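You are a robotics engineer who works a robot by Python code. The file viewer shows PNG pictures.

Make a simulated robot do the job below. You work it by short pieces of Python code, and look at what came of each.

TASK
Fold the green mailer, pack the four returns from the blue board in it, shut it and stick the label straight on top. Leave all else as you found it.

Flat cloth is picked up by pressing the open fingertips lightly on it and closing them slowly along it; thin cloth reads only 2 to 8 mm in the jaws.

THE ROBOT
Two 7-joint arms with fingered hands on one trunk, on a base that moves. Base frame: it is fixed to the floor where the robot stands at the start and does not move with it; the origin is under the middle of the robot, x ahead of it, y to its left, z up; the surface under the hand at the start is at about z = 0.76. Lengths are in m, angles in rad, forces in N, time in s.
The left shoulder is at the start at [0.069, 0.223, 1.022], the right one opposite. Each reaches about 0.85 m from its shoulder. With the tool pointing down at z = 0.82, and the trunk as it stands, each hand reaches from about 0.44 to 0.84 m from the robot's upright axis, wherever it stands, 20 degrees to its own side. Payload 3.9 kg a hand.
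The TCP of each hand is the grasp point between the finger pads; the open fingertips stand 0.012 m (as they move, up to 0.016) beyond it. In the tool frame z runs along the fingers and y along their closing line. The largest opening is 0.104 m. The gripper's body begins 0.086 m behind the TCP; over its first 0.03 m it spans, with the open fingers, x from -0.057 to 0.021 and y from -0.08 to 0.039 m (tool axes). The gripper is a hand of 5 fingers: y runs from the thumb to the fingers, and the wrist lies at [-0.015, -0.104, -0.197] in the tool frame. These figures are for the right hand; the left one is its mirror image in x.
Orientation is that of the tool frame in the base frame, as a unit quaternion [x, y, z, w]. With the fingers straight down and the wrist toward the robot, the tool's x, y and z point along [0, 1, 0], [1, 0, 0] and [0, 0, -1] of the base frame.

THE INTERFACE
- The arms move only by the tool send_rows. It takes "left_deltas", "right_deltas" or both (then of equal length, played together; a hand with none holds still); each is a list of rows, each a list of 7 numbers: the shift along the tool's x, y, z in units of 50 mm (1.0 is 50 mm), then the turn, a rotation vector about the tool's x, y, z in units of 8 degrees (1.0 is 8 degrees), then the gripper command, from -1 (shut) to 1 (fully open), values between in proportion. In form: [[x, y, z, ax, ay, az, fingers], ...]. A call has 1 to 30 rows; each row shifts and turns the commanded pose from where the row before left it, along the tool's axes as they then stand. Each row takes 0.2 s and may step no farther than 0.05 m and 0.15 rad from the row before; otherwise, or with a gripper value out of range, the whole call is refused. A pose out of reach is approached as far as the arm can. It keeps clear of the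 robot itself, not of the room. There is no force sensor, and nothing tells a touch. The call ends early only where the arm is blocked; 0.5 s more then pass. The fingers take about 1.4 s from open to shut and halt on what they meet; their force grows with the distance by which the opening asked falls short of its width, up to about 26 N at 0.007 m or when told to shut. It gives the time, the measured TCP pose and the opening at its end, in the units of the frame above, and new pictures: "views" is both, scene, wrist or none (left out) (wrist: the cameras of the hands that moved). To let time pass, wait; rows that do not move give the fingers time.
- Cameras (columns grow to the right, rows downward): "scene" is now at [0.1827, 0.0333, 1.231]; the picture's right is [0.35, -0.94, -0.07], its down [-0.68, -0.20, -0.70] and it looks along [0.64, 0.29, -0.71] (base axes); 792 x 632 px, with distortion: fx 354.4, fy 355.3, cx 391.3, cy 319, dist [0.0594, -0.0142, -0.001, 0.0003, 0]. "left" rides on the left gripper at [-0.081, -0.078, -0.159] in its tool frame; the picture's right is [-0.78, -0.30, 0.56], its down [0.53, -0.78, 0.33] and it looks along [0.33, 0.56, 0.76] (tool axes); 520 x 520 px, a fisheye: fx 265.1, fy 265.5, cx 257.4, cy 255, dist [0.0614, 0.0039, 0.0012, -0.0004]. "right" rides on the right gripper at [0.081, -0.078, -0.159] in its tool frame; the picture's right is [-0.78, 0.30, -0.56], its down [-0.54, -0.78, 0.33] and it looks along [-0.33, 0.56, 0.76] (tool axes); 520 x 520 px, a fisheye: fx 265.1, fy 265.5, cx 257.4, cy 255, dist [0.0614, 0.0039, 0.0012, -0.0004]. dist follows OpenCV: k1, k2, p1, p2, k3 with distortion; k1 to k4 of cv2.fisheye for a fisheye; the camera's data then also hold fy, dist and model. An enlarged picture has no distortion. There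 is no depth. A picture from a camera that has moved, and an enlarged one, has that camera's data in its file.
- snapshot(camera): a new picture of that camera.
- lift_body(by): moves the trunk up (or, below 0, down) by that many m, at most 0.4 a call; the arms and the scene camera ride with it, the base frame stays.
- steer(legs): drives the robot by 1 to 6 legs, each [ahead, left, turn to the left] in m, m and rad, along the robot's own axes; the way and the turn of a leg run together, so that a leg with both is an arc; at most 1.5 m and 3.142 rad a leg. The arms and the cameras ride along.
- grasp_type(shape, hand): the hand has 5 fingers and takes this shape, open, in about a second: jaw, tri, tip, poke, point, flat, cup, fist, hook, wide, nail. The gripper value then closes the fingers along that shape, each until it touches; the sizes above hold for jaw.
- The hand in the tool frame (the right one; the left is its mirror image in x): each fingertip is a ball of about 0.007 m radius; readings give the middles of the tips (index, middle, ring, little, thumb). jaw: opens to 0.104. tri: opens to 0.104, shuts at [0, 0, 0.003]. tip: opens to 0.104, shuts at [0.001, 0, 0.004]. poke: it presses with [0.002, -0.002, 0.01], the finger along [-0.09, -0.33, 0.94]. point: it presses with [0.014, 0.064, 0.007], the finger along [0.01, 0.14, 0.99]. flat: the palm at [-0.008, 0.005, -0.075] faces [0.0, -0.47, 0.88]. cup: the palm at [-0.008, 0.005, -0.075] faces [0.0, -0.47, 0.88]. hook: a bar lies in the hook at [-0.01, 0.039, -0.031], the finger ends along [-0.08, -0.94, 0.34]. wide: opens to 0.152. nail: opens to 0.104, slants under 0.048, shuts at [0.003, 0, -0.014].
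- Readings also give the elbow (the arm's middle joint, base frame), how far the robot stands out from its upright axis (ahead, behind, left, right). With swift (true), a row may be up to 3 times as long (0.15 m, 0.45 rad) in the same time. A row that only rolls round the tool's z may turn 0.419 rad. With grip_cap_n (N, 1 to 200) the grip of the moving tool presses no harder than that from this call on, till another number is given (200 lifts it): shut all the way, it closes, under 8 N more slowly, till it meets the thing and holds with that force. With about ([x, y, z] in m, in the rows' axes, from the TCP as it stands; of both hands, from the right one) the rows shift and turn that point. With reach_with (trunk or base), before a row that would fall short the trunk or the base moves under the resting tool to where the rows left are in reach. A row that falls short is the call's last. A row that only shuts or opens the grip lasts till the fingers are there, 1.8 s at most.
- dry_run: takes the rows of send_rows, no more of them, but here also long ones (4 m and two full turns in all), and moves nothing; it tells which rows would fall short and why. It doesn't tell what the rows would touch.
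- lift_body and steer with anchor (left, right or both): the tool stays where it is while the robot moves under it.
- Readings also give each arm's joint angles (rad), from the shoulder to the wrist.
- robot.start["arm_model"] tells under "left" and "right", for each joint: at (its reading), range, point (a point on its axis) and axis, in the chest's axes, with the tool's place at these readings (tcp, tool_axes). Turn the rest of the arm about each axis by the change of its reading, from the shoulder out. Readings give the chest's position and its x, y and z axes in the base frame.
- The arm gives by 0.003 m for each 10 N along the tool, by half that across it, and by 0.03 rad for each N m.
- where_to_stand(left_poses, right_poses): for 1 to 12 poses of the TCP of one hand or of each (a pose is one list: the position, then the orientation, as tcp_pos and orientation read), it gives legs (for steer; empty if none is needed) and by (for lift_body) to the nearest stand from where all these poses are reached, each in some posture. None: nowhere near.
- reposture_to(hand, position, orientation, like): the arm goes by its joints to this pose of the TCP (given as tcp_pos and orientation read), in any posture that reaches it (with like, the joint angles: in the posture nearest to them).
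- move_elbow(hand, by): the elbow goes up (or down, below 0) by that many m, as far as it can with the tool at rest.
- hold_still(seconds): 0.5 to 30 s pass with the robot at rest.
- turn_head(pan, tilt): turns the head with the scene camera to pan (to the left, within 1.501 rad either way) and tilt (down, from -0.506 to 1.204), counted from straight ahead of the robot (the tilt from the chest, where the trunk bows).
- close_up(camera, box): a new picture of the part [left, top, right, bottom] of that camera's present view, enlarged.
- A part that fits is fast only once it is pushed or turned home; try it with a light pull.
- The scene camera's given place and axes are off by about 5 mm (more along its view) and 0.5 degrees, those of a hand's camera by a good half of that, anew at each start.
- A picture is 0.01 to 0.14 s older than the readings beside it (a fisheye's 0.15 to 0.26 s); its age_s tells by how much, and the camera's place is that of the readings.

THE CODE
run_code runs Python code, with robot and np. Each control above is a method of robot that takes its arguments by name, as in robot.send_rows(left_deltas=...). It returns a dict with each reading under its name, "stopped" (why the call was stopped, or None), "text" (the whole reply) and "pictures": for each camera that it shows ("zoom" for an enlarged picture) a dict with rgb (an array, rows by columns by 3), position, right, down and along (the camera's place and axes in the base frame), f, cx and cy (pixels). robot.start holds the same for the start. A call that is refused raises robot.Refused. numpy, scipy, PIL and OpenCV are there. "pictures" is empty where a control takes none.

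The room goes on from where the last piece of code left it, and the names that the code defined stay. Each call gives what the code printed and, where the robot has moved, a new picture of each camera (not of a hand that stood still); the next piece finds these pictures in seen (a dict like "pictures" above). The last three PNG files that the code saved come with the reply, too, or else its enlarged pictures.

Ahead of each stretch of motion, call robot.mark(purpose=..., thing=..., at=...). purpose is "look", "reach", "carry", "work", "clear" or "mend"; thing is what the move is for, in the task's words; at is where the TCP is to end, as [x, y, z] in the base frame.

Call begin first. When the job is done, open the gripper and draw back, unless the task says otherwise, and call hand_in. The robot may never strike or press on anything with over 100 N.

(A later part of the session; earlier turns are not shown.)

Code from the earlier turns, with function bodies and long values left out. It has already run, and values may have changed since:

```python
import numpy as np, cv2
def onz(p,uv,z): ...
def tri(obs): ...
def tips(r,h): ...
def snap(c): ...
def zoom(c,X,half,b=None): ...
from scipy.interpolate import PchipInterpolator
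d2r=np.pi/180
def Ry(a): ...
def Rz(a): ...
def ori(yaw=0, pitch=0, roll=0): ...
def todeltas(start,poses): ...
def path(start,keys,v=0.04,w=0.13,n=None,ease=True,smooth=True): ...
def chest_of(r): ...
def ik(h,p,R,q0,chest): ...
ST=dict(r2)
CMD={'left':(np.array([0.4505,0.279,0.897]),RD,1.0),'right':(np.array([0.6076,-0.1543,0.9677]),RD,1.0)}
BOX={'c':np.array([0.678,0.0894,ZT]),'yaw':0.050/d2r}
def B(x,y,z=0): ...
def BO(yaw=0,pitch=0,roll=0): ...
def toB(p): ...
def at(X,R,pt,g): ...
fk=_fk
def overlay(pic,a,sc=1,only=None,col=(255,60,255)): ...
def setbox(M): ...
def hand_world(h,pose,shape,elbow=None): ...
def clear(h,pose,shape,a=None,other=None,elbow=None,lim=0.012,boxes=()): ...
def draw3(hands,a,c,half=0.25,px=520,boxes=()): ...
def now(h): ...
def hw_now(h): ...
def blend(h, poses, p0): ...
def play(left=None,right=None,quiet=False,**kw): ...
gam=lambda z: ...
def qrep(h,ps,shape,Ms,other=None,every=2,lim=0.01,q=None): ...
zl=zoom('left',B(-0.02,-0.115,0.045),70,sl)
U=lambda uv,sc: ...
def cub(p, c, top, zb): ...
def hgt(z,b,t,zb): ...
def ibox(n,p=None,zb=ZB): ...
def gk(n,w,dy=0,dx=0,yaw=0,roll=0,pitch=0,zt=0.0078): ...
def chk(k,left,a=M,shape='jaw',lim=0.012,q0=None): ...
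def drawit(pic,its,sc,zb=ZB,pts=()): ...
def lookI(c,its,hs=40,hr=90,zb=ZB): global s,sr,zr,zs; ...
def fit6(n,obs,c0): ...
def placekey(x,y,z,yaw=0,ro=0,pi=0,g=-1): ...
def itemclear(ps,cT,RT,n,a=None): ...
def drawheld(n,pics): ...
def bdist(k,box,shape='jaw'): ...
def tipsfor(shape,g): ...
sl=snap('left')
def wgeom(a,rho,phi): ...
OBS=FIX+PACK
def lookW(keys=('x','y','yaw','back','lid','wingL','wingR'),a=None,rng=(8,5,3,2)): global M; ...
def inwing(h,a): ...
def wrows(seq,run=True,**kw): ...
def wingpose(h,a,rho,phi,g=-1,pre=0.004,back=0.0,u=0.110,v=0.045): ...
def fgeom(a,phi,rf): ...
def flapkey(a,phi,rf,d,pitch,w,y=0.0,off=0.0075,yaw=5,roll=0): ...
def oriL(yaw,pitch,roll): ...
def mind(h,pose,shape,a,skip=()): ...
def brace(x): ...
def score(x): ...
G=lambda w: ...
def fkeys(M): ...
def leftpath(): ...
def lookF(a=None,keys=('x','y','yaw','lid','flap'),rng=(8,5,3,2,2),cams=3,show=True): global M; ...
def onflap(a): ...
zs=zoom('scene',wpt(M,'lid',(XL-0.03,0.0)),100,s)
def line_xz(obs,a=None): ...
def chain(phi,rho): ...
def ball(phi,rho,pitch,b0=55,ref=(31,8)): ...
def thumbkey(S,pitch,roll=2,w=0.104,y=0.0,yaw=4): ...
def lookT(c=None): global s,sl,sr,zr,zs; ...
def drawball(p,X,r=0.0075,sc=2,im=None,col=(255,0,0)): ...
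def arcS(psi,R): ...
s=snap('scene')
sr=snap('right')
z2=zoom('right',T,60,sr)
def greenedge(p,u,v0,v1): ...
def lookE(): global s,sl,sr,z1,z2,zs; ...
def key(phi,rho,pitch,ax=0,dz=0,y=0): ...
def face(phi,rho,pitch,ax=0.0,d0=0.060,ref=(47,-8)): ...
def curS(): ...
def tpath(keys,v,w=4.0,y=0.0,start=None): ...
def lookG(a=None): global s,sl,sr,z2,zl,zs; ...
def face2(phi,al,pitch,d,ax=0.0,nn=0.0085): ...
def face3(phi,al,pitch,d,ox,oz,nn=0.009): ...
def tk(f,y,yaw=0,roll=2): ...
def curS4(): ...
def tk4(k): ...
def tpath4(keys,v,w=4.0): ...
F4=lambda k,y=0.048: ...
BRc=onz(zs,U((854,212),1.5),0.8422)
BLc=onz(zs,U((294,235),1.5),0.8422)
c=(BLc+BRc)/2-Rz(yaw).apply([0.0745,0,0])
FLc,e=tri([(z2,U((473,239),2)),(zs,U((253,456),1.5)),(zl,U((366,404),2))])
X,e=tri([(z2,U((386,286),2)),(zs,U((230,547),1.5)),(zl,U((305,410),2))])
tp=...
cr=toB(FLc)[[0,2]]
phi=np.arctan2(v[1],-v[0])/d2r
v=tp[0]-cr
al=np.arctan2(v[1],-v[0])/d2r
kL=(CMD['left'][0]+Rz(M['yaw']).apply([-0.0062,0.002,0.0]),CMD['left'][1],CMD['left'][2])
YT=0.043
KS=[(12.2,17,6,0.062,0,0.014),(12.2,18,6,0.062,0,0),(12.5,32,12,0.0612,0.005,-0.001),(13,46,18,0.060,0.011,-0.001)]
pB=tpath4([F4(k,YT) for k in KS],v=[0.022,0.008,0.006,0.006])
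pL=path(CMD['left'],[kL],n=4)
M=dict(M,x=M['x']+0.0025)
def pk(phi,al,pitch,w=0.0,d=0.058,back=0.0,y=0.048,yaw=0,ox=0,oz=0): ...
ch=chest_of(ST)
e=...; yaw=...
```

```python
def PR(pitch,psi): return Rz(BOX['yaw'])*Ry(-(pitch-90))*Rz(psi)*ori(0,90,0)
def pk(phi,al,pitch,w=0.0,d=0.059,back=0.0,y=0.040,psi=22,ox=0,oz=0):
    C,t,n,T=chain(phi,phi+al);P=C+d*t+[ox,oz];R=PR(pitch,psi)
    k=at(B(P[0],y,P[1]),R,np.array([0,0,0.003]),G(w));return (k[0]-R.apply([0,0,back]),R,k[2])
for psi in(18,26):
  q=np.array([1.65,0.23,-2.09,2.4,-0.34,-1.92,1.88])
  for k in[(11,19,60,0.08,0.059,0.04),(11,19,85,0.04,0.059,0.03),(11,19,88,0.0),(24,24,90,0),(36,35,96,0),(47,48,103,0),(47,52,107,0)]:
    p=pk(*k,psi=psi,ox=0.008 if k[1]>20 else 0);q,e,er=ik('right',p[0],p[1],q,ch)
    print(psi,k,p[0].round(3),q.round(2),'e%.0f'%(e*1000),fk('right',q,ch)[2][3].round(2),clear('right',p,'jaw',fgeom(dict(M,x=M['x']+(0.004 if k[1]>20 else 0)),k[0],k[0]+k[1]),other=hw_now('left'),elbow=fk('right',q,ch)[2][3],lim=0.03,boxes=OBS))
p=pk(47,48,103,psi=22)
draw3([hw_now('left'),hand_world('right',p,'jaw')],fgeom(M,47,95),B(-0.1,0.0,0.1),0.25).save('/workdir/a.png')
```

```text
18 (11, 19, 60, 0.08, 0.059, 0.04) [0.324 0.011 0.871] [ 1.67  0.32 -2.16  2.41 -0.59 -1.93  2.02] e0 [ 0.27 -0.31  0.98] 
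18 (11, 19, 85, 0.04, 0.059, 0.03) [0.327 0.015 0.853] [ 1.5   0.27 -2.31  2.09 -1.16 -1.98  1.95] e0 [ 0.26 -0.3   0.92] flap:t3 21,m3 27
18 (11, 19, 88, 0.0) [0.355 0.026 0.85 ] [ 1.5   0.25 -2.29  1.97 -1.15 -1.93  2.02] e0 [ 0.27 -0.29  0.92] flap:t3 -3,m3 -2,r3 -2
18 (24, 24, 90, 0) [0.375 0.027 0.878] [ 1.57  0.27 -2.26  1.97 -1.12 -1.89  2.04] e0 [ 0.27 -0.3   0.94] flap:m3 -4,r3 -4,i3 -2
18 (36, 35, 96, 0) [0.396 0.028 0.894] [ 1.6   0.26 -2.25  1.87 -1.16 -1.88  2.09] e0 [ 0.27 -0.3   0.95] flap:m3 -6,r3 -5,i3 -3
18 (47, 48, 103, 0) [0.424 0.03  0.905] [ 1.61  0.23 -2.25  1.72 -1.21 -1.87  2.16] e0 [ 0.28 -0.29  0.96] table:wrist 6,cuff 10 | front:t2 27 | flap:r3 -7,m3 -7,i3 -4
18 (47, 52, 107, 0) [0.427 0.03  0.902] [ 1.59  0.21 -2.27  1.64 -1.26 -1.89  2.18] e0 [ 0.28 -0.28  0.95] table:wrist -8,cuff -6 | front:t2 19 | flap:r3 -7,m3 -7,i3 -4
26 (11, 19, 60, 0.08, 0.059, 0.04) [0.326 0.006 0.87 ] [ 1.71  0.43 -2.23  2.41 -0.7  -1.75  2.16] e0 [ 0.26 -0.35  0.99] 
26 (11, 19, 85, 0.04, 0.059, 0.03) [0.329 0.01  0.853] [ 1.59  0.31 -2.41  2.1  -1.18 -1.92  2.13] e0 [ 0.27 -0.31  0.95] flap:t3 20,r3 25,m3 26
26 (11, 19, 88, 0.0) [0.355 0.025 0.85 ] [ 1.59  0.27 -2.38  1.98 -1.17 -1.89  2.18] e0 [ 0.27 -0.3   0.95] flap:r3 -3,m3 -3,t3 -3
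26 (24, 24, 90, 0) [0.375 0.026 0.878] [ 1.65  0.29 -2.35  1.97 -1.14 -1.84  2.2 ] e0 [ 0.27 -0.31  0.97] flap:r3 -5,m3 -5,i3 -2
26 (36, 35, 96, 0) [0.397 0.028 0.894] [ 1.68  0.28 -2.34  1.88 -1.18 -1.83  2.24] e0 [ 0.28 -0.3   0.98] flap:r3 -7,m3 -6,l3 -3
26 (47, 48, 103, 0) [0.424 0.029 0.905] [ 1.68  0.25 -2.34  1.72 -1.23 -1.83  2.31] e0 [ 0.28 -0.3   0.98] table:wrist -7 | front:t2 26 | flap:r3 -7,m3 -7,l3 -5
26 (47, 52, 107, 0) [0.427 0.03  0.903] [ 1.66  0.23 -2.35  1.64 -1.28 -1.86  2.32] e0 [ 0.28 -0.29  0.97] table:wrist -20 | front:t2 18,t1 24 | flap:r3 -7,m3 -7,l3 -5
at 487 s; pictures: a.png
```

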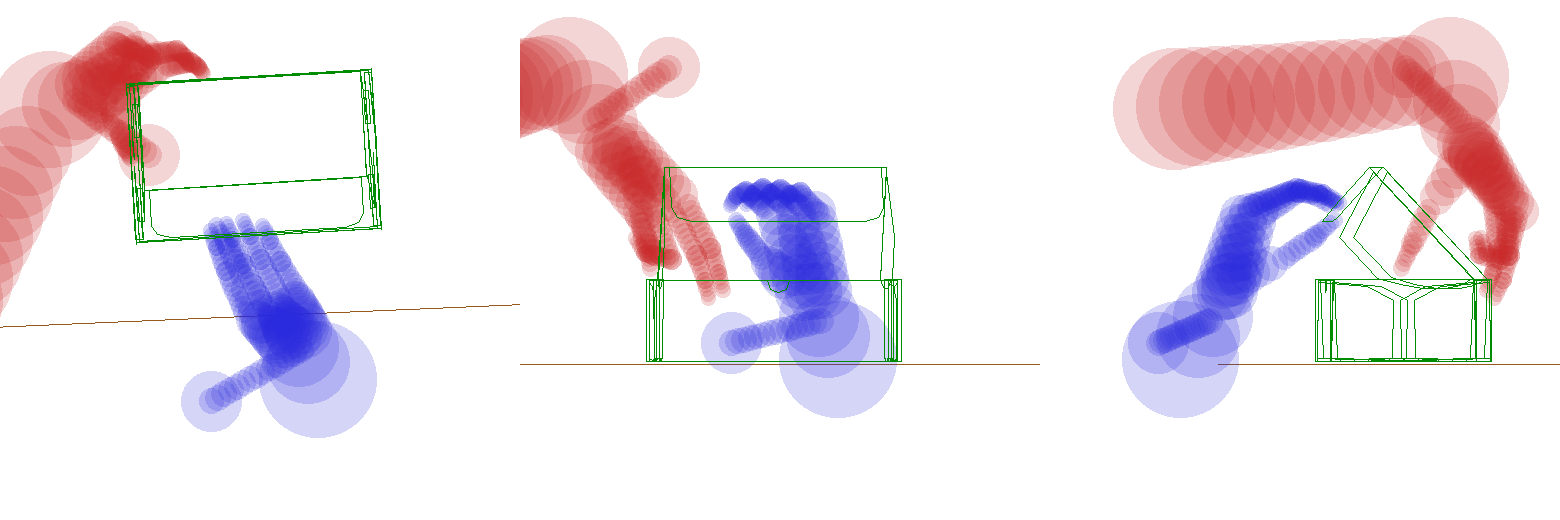

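```python
def tkey2(S,pitch,psi,w,y): 
    g=G(w);return at(B(S[0],y,S[1]),PR(pitch,psi),tipsfor('jaw',g)[0][4],g)
k1=tkey2((-0.133,0.106),27,4,0.104,0.042);k2=tkey2((-0.166,0.088),54,17,0.088,0.036);k3=pk(11,19,83,0.055,back=0.030,psi=22)
pA=path(CMD['right'],[k1,k2,k3],v=[0.015,0.02,0.02],w=0.12);print(len(pA))
qs=qrep('right',pA,'jaw',fgeom(M,11,30),other=hw_now('left'),every=1,lim=0.02)
print(robot.dry_run(right_deltas=todeltas(CMD['right'],pA+path(k3,[pk(11,19,88,0.045,psi=20)])))['text'])
```

```text
13
0 [0.428 0.033 0.866] [ 1.78  0.29 -1.6   1.97  0.58 -1.58  1.65] e0 lid:m3 17,i3 19 | flap:t3 -8
1 [0.42  0.033 0.882] [ 1.8   0.29 -1.59  2.03  0.55 -1.61  1.67] e0 flap:t3 -4
2 [0.411 0.032 0.893] [ 1.81  0.3  -1.59  2.08  0.51 -1.64  1.7 ] e0 flap:t3 6
3 [0.401 0.031 0.895] [ 1.81  0.31 -1.62  2.15  0.43 -1.67  1.75] e0 flap:t3 8
4 [0.388 0.029 0.895] [ 1.78  0.33 -1.68  2.24  0.26 -1.69  1.81] e0 flap:t3 6
5 [0.373 0.027 0.894] [ 1.76  0.35 -1.76  2.32  0.07 -1.73  1.87] e0 flap:t3 9
6 [0.36  0.024 0.893] [ 1.73  0.36 -1.85  2.37 -0.12 -1.77  1.92] e0 flap:t3 16
7 [0.349 0.022 0.891] [ 1.7   0.36 -1.95  2.4  -0.33 -1.79  1.96] e0 
8 [0.343 0.02  0.888] [ 1.68  0.35 -2.06  2.38 -0.53 -1.83  1.98] e0 
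9 [0.337 0.018 0.881] [ 1.66  0.33 -2.17  2.34 -0.72 -1.87  2.  ] e0 
10 [0.332 0.015 0.872] [ 1.62  0.31 -2.26  2.27 -0.89 -1.91  2.02] e0 
11 [0.329 0.013 0.86 ] [ 1.59  0.29 -2.34  2.18 -1.05 -1.95  2.04] e0 
12 [0.328 0.012 0.854] [ 1.57  0.28 -2.38  2.13 -1.12 -1.97  2.05] e0 
every row is in reach
right fingertips at the last pose, as now bent (base frame): [[0.359, 0.032, 0.91], [0.366, 0.017, 0.91], [0.369, 0.0, 0.909], [0.358, -0.022, 0.908], [0.355, 0.026, 0.794]]
at 489 s; pictures: scene
```

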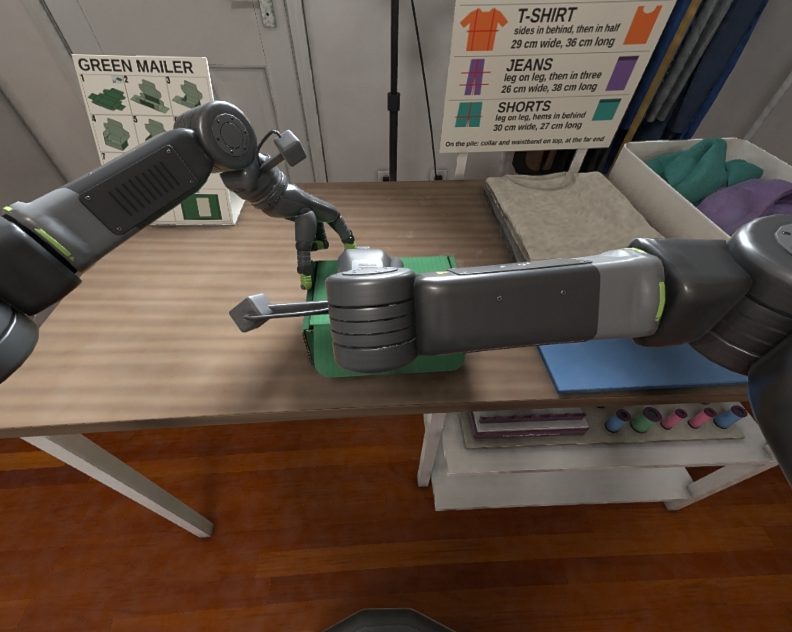

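```python
robot.mark(purpose='mend',thing='front flap of the mailer lid (new hold: pinch its tip)',at=[float(v) for v in k3[0]])
play(right=pA)
def lookH(a,c=None):
    global s,sr,sl,z2,zs,zl
    s=snap('scene');sr=snap('right');sl=snap('left');print('right',toB(tips(ST,'right')).round(4).tolist());print('left',toB(tips(ST,'left'))[[0,1,4]].round(4).tolist())
    c=B(-0.10,0.05,0.09) if c is None else c
    z2=zoom('right',c,110,sr);zs=zoom('scene',B(-0.05,0,0.08),110,s);zl=zoom('left',B(-0.06,0.09,0.10),110,sl)
    overlay(dict(z2,rgb=gam(z2)),a,2,only=['flap','front']).save('/workdir/a.png')
    overlay(dict(zs,rgb=gam(zs)),a,1.5,only=['flap','front','lid']).save('/workdir/b.png')
    overlay(dict(zl,rgb=gam(zl)),a,2,only=['flap','lid','spL']).save('/workdir/c.png')
lookH(fgeom(M,10,30))
```

```text
right pos [0.3284 0.0102 0.8539] err mm [-0.1 -2.3 -0. ] rot err deg [0.1 0.  0.1] w 0.0527 jaw q [1.396, 0.421, -2.173, 2.131, -1.258, -1.751, 1.96] elbow [0.2369, -0.346, 0.8988]
clock 493.2
right [[-0.1528, 0.0324, 0.1256], [-0.1457, 0.0168, 0.128], [-0.1436, 0.001, 0.127], [-0.1487, -0.0199, 0.1294], [-0.1594, 0.0268, 0.0606]]
left [[0.0819, 0.0436, 0.0702], [0.0902, 0.0571, 0.0635], [0.0039, 0.1189, 0.0923]]
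at 493 s; pictures: scene, right, a.png, b.png, c.png
```

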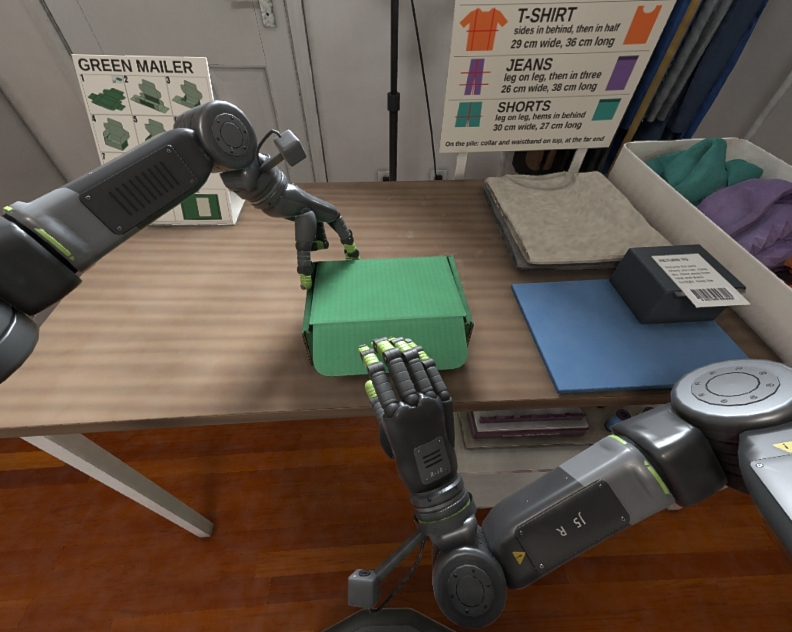

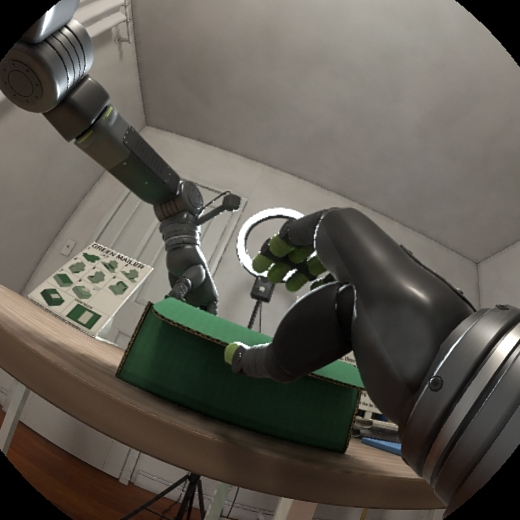

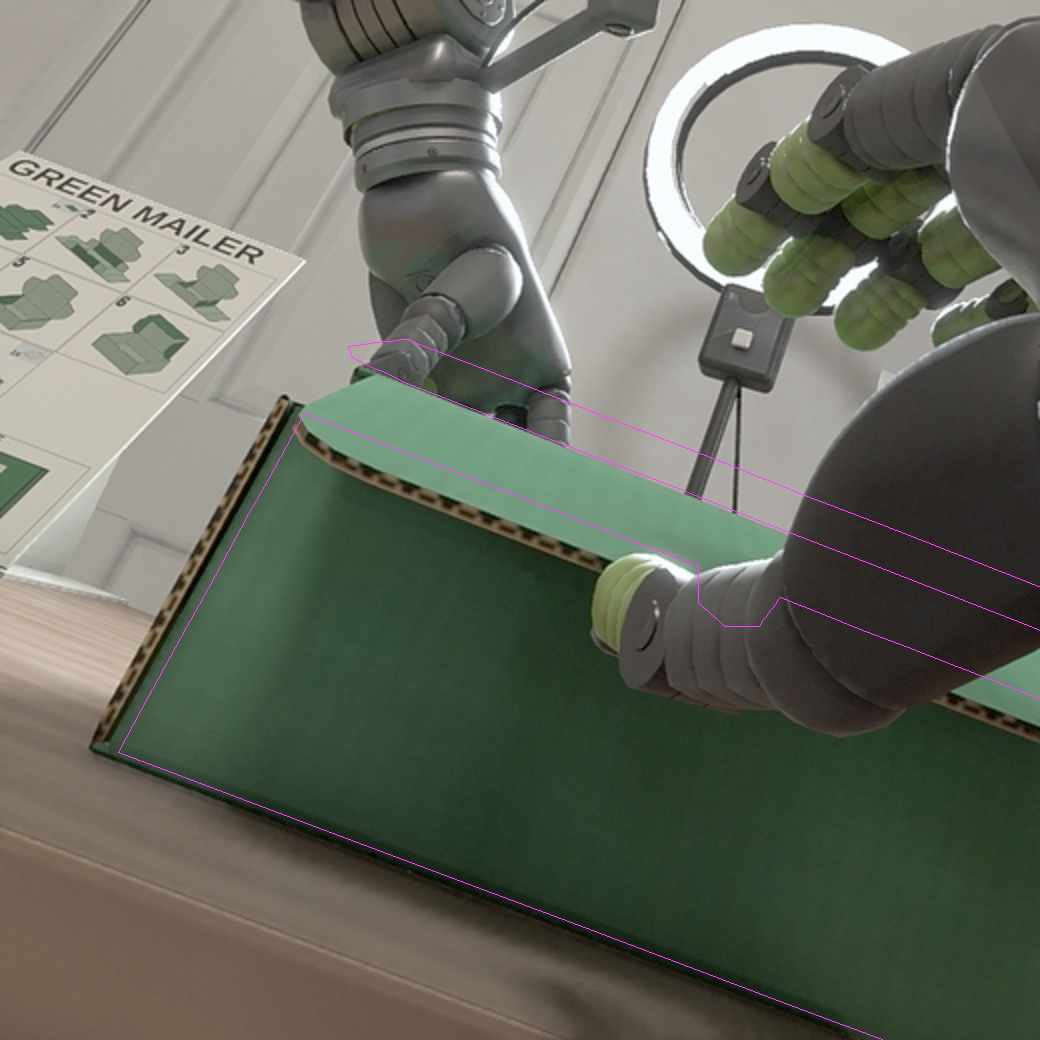

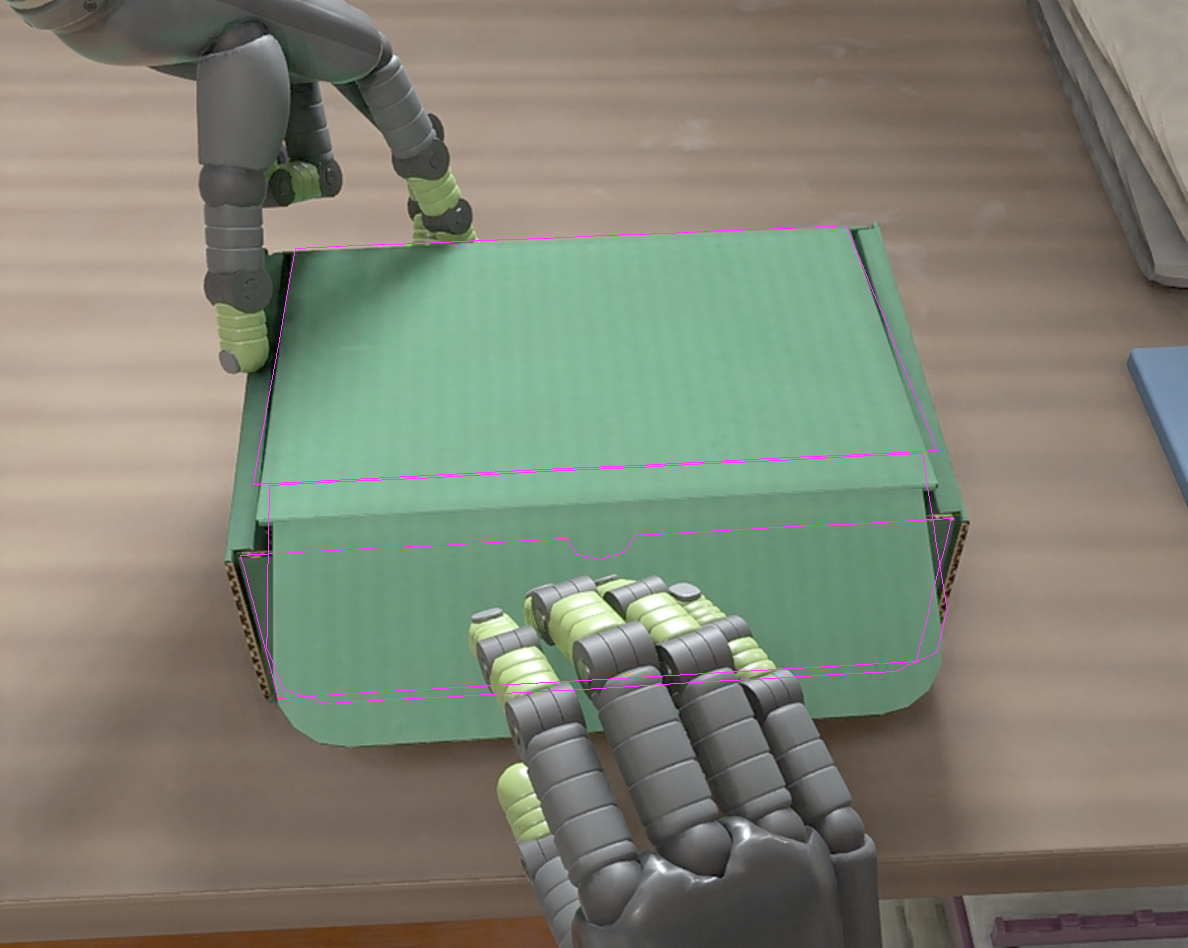

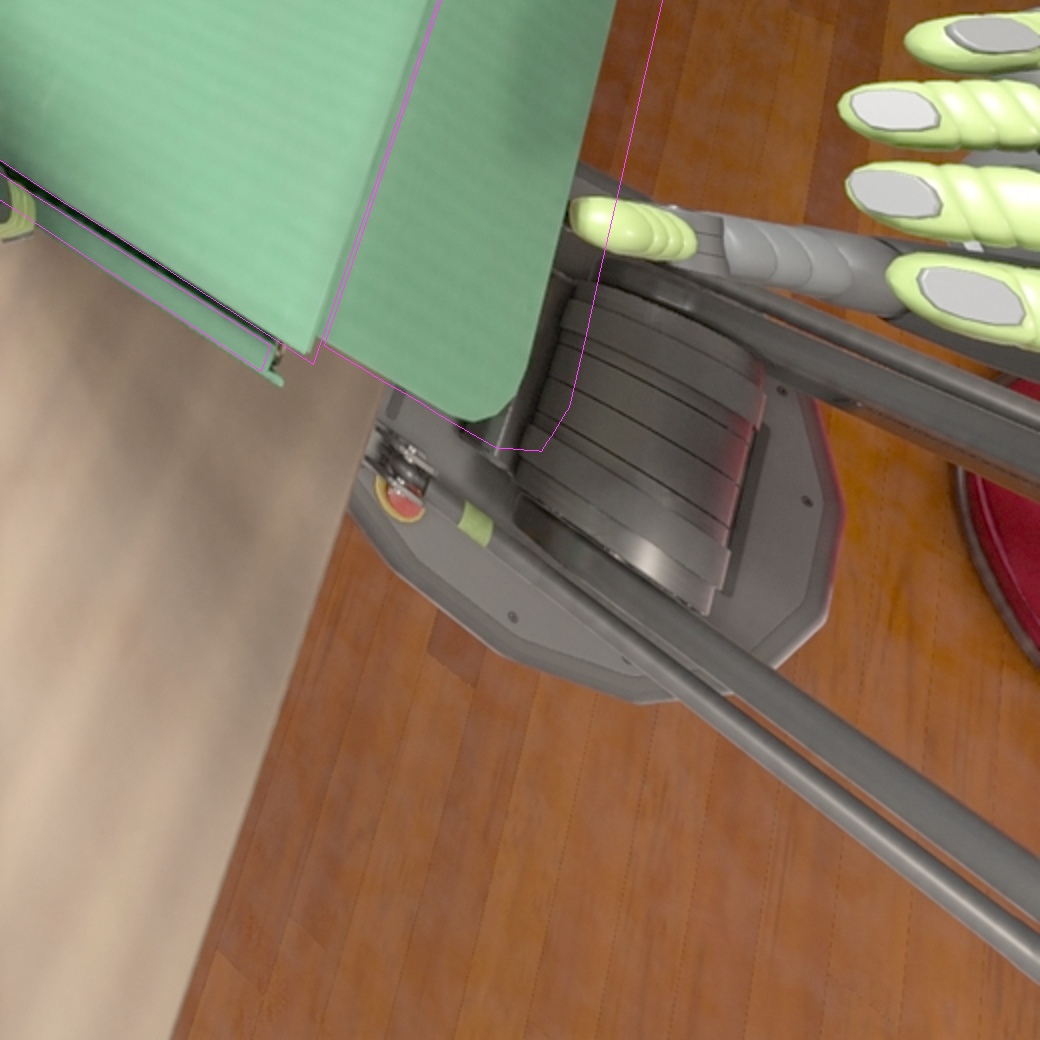

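```python
BRc=onz(zs,U((851,231),1.5),0.8422);BLc=onz(zs,U((293,253),1.5),0.8422)
yaw=np.arctan2((BRc-BLc)[0],-(BRc-BLc)[1])/d2r;c=(BLc+BRc)/2-Rz(yaw).apply([0.0745,0,0]);print(yaw,c,np.linalg.norm(BLc-BRc))
M=dict(M,x=c[0],y=c[1],yaw=yaw);setbox(M)
FLc,e=tri([(z2,U((360,366),2)),(zs,U((259,520),1.5)),(zl,U((303,352),2))]);print('lid corner L',toB(FLc),e)
X,e=tri([(z2,U((280,396),2)),(zs,U((226,562),1.5)),(zl,U((281,385),2))]);print('outer wall top front L',toB(X),e)
X,e=tri([(z2,U((305,404),2)),(zs,U((236,551),1.5))]);print('front wall top L',toB(X),e)
tp=line_xz([(zs,U((400,744),1.5)),(zs,U((850,717),1.5)),(z2,U((400,480),2)),(z2,U((1000,712),2)),(zl,U((550,270),2)),(zl,U((605,45),2))]);print('tip',tp)
cr=toB(FLc)[[0,2]];v=cr-[0.0743,0.0822];phi=np.arctan2(v[1],-v[0])/d2r;v=tp[0]-cr;al=np.arctan2(v[1],-v[0])/d2r;print('phi',phi,'flap dir',al,np.hypot(*v))
M=fgeom(M,phi,phi-al);print(chain(phi,phi-al))
print('left',toB(tips(ST,'left'))[[0,1,4]].round(4).tolist())
```

```text
3.282997374345833 [ 0.4846 -0.0057  0.8422] 0.21556828957407348
lid corner L [-0.0726  0.1072  0.0953] [0.0014, 0.0006, 0.0009]
outer wall top front L [-0.0774  0.1193  0.0809] [0.0017, 0.0005, 0.0013]
front wall top L [-0.0738  0.1159  0.0821] [0.0, 0.0]
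tip (array([-0.1383,  0.0656]), array([-0.4,  0.1,  0.2,  0.3, -0. ,  0.5]))
phi 5.083966787157369 flap dir -24.28634927532381 0.07208647361137509
(array([-0.0737,  0.0942]), array([-0.9115, -0.4113]), array([-0.4113,  0.9115]), array([-0.1389,  0.0664]))
left [[0.0848, 0.0438, 0.0702], [0.093, 0.0573, 0.0635], [0.0066, 0.1188, 0.0923]]
at 493 s; pictures: none, as the robot has not moved
```

```python
ka=pk(5.1,24.3,88,0.046,back=0.024,psi=17,d=0.060);kb_=pk(5.1,24.3,91,0.036,psi=13,d=0.060)
pA=path(CMD['right'],[ka,kb_],v=[0.012,0.010]);print(len(pA))
qs=qrep('right',pA,'jaw',M,other=hw_now('left'),every=1,lim=0.02)
d_=robot.dry_run(right_deltas=todeltas(CMD['right'],pA));print(d_['text'])
assert 'every row is in reach' in d_['text']
robot.mark(purpose='reach',thing='tip of the front flap',at=[float(v) for v in kb_[0]])
play(right=pA,quiet=True)
play(right=[(kb_[0],kb_[1],-1.0)])
print(ST['right_fingertips'])
lookH(M)
```

```text
6
0 [0.329 0.013 0.847] [ 1.37  0.4  -2.18  2.09 -1.28 -1.77  1.95] e0 flap:t3 15
1 [0.329 0.016 0.834] [ 1.33  0.36 -2.18  2.02 -1.32 -1.81  1.93] e0 flap:t3 20
2 [0.329 0.018 0.83 ] [ 1.3   0.33 -2.17  1.97 -1.34 -1.85  1.91] e0 
3 [0.335 0.021 0.83 ] [ 1.3   0.31 -2.16  1.94 -1.34 -1.86  1.9 ] e0 flap:t3 16
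4 [0.345 0.024 0.83 ] [ 1.29  0.29 -2.14  1.89 -1.33 -1.86  1.9 ] e0 flap:t3 13,m3 17,r3 18
5 [0.351 0.026 0.829] [ 1.29  0.28 -2.13  1.86 -1.33 -1.86  1.91] e0 flap:t3 13,m3 14,r3 15
every row is in reach
right fingertips at the last pose, as now bent (base frame): [[0.354, 0.032, 0.863], [0.359, 0.016, 0.865], [0.359, 0.0, 0.865], [0.352, -0.019, 0.867], [0.356, 0.026, 0.797]]
right pos [0.3506 0.025  0.8302] err mm [-0.6 -1.   0.7] rot err deg [-0.4 -0.4  0.2] w 0.0009 jaw q [1.166, 0.356, -1.977, 1.871, -1.442, -1.703, 1.873] elbow [0.2114, -0.3244, 0.8361]
clock 497.1
[[0.0054, 0.0031, 0.0036], [-0.0106, 0.0052, 0.0032], [-0.0284, 0.0044, 0.0], [-0.0429, 0.0022, -0.0123], [0.0001, -0.0093, 0.002]]
right [[-0.1298, 0.0444, 0.0733], [-0.1266, 0.0288, 0.0756], [-0.1256, 0.0107, 0.0749], [-0.1342, -0.0062, 0.0727], [-0.1299, 0.0388, 0.0609]]
left [[0.0848, 0.044, 0.0703], [0.093, 0.0575, 0.0636], [0.0065, 0.119, 0.0923]]
at 497 s; pictures: scene, right, a.png, b.png, c.png
```

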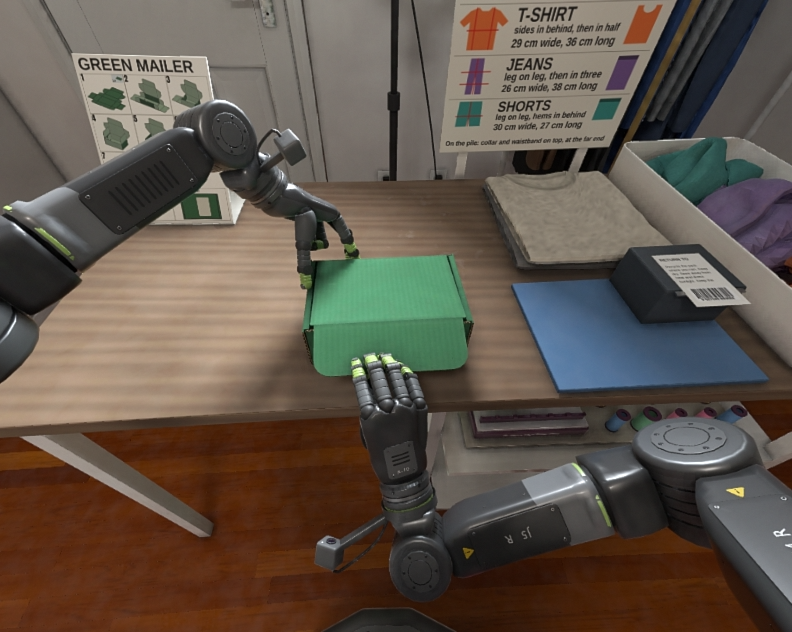

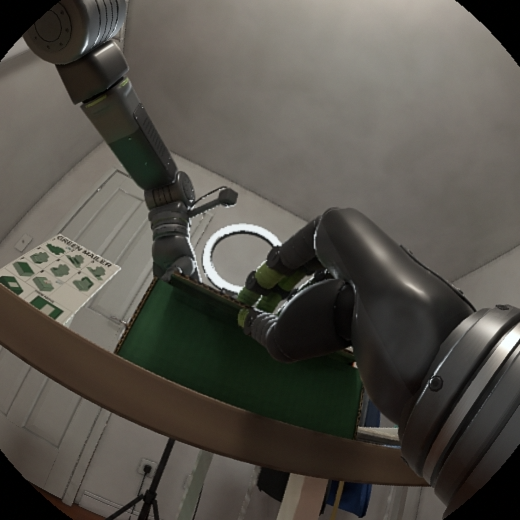

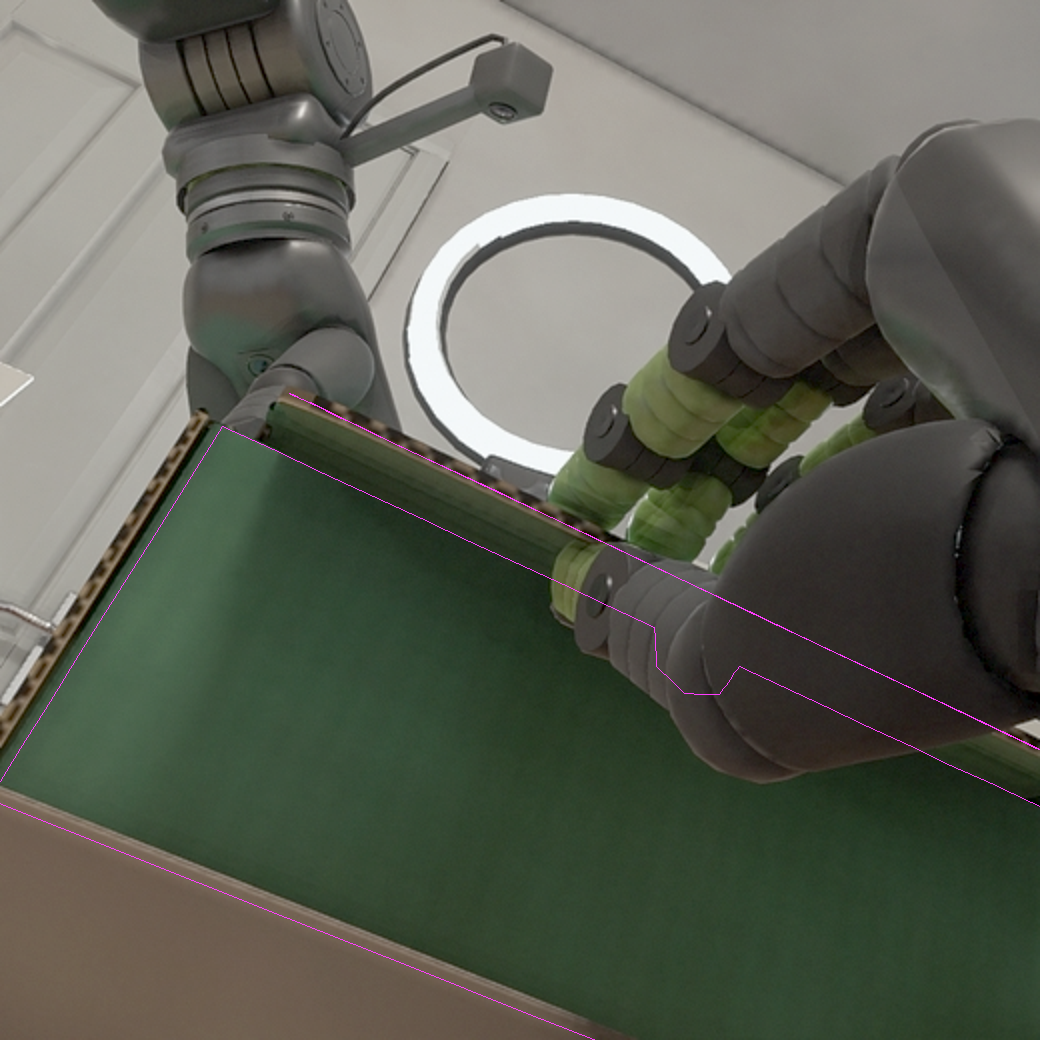

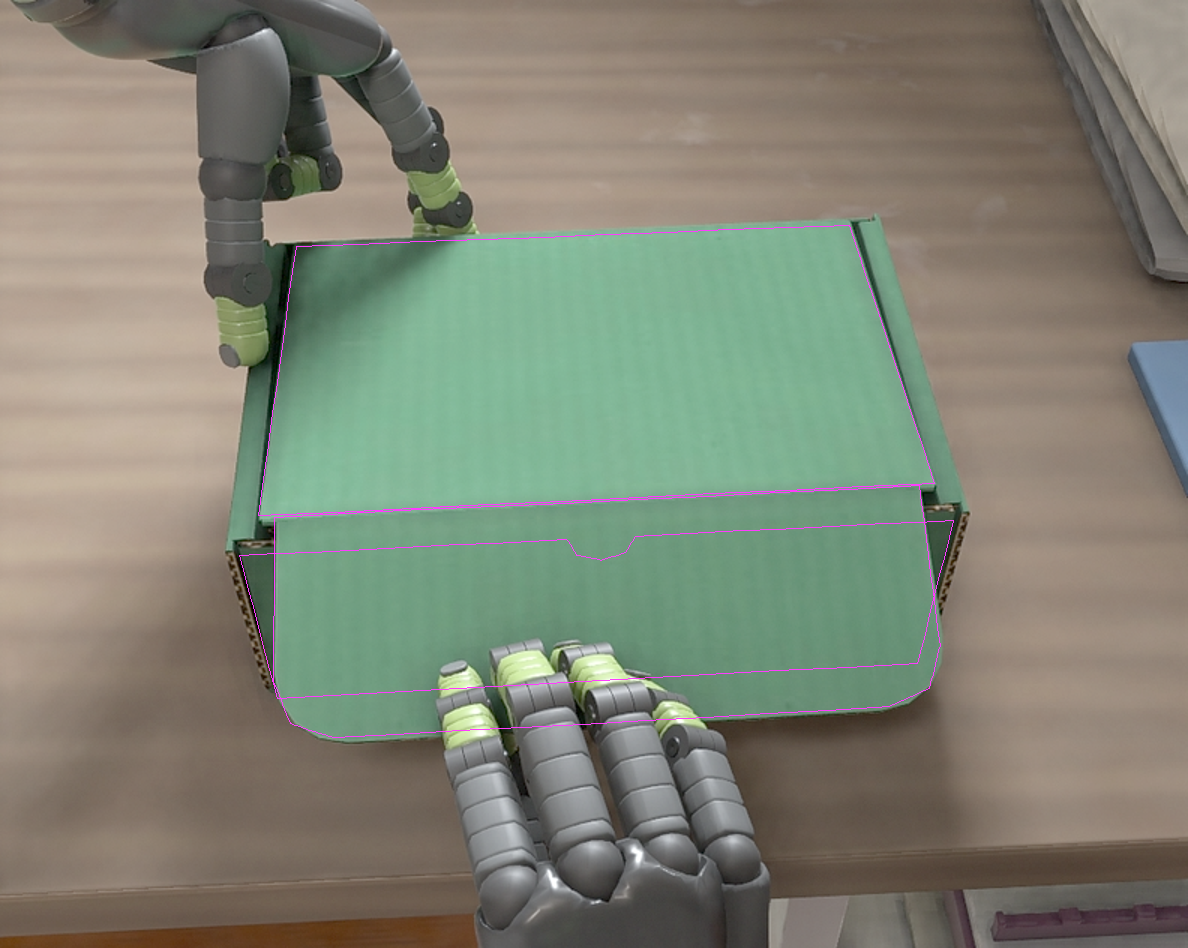

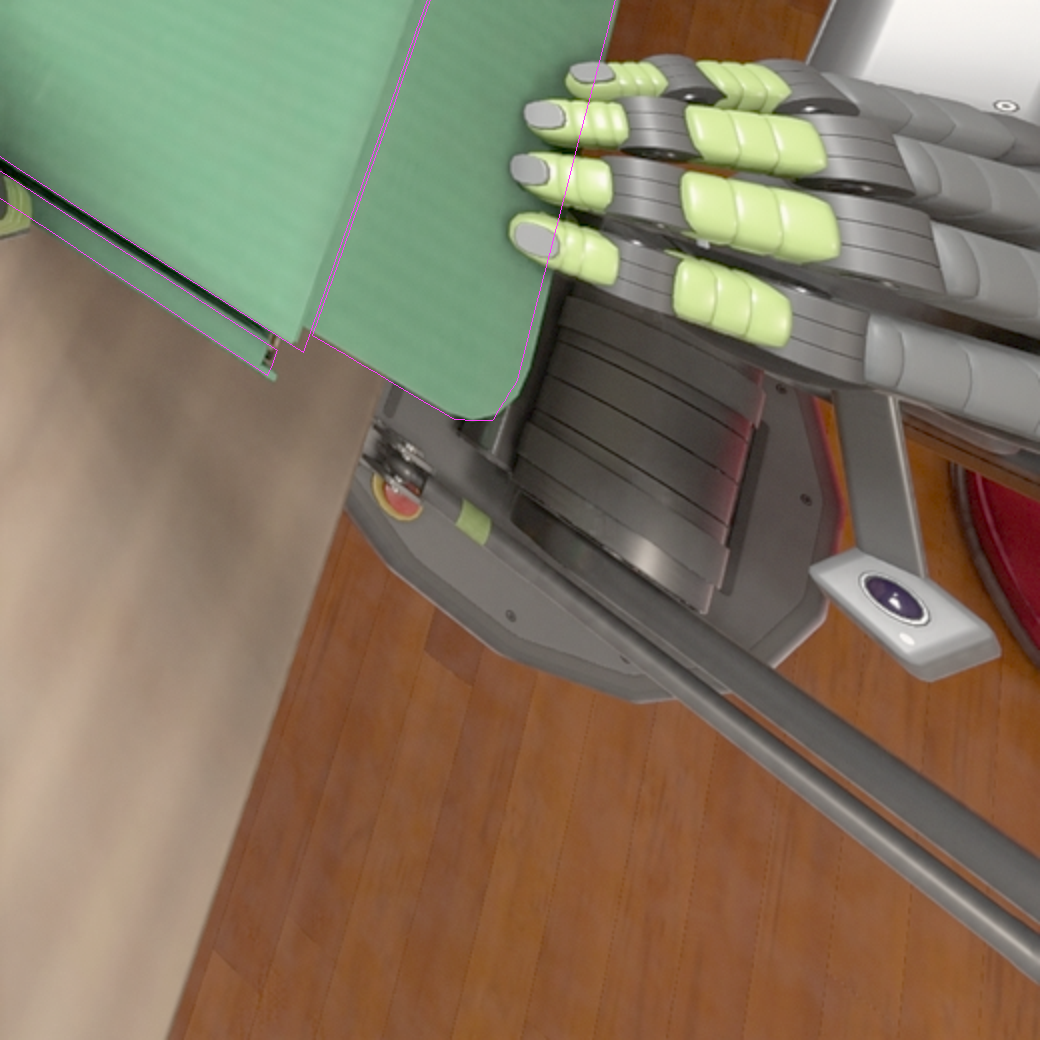

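```python
M=dict(M,x=M['x']+0.001);setbox(M)
DP=0.062
def pf(phi,al,pitch,ox=0,oz=0,sh=0.0): 
    k=pk(phi,al,pitch,0.0,d=DP,psi=13,ox=ox-sh,oz=oz);return (k[0],k[1],-1.0)
print(pf(5.1,24.3,91)[0]-CMD['right'][0])
q=np.array(ST['right_joint angles'])
for k in[(5.1,24.3,91),(20,22,88,0.003),(34,32,94,0.007),(46,46,102,0.008),(46,56,110,0.008),(46,56,110,0.008,0,0.02),(46,60,114,0.008,0,0.025)]:
    p=pf(*k);q,e,er=ik('right',p[0],p[1],q,ch);J=fk('right',q,ch)[2]
    print(k,p[0].round(3),q.round(2),'e%.0f'%(e*1000),J[3].round(2),J[5].round(3),clear('right',p,'jaw',fgeom(dict(M,x=M['x']+0.003-(k[5] if len(k)>5 else 0)),k[0],k[0]+k[1]),other=hw_now('left'),elbow=J[3],lim=0.04,boxes=OBS))
```

```text
[-0.0008 -0.0001 -0.0008]
(5.1, 24.3, 91) [0.35  0.026 0.829] [ 1.16  0.35 -1.98  1.86 -1.44 -1.71  1.88] e0 [ 0.21 -0.32  0.83] [ 0.167 -0.044  0.721] table:t2 36 | flap:t3 -4,m3 -1,r3 -0
(20, 22, 88, 0.003) [0.361 0.027 0.869] [ 1.23  0.38 -1.92  1.99 -1.32 -1.66  1.8 ] e0 [ 0.22 -0.33  0.85] [ 0.172 -0.043  0.771] flap:t3 -3,m3 -2,r3 -1
(34, 32, 94, 0.007) [0.386 0.028 0.891] [ 1.28  0.37 -1.9   1.91 -1.35 -1.63  1.86] e0 [ 0.23 -0.33  0.87] [ 0.209 -0.041  0.774] front:t3 40 | flap:m3 -5,r3 -4,i3 -3
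(46, 46, 102, 0.008) [0.417 0.03  0.903] [ 1.32  0.34 -1.9   1.74 -1.43 -1.63  1.98] e0 [ 0.24 -0.32  0.88] [ 0.257 -0.038  0.761] table:wrist 22,cuff 23 | front:t2 28,t3 32 | flap:m3 -7,r3 -6,i3 -5
(46, 56, 110, 0.008) [0.425 0.03  0.896] [ 1.31  0.29 -1.93  1.56 -1.55 -1.7   2.07] e0 [ 0.24 -0.3   0.87] [ 0.287 -0.037  0.733] table:cuff -11,wrist -8 | front:t2 11 | flap:r3 -7,m3 -7,i3 -6
(46, 56, 110, 0.008, 0, 0.02) [0.405 0.029 0.896] [ 1.3   0.3  -1.94  1.63 -1.57 -1.71  2.01] e0 [ 0.24 -0.31  0.87] [ 0.267 -0.038  0.733] table:cuff 6 | front:t2 11 | flap:r3 -7,m3 -7,i3 -6
(46, 60, 114, 0.008, 0, 0.025) [0.404 0.029 0.893] [ 1.29  0.28 -1.95  1.56 -1.63 -1.75  2.04] e0 [ 0.24 -0.3   0.87] [ 0.278 -0.037  0.721] table:cuff -5 | front:t2 3 | flap:r3 -7,m3 -7,i3 -6
at 497 s; pictures: none, as the robot has not moved
```

```python
def ppath(k0,keys,v=0.007):
    K_=np.array([np.r_[k,np.zeros(6-len(k))] for k in [k0]+keys]);P=np.array([pf(*k)[0] for k in K_])
    t=np.r_[0,np.cumsum(np.maximum(np.linalg.norm(np.diff(P,axis=0),axis=1)/v,abs(np.diff(K_[:,2]))/3))];f=PchipInterpolator(t,K_);N=int(np.ceil(t[-1]+1));wt=np.ones(N);wt[0]=wt[-1]=0.5
    ks=f(np.clip(np.cumsum(wt)/wt.sum()*t[-1],0,t[-1]));return blend('right',[pf(*k) for k in ks],pf(*K_[0])),ks
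pB,ks=ppath((5.1,24.3,91),[(20,22,89,0.003),(34,31,94,0.007)]);print(len(pB))
robot.mark(purpose='work',thing='front flap of the mailer lid (lift and fold in the pinch)',at=[float(v) for v in pB[-1][0]])
play(right=pB)
print(ST['right_fingertips'])
lookH(fgeom(dict(M,x=M['x']+0.003),34,65),B(-0.09,0.05,0.12))
```

```text
12
right pos [0.383  0.0268 0.894 ] err mm [-2.6 -1.1  1.9] rot err deg [-0.2 -0.4  0.3] w 0.0 jaw q [1.276, 0.382, -1.887, 1.93, -1.372, -1.62, 1.847] elbow [0.2283, -0.3333, 0.867]
clock 500.1
[[0.0054, 0.0031, 0.0036], [-0.0106, 0.0052, 0.0032], [-0.0284, 0.0044, 0.0], [-0.0429, 0.0022, -0.0123], [0.0001, -0.0093, 0.002]]
right [[-0.0985, 0.0444, 0.1372], [-0.0954, 0.0288, 0.1396], [-0.0944, 0.0107, 0.139], [-0.1028, -0.0062, 0.1362], [-0.0979, 0.0389, 0.1249]]
left [[0.0917, 0.0443, 0.0712], [0.0973, 0.0595, 0.0649], [0.0097, 0.1198, 0.0928]]
at 500 s; pictures: scene, right, left, a.png, b.png, c.png
```

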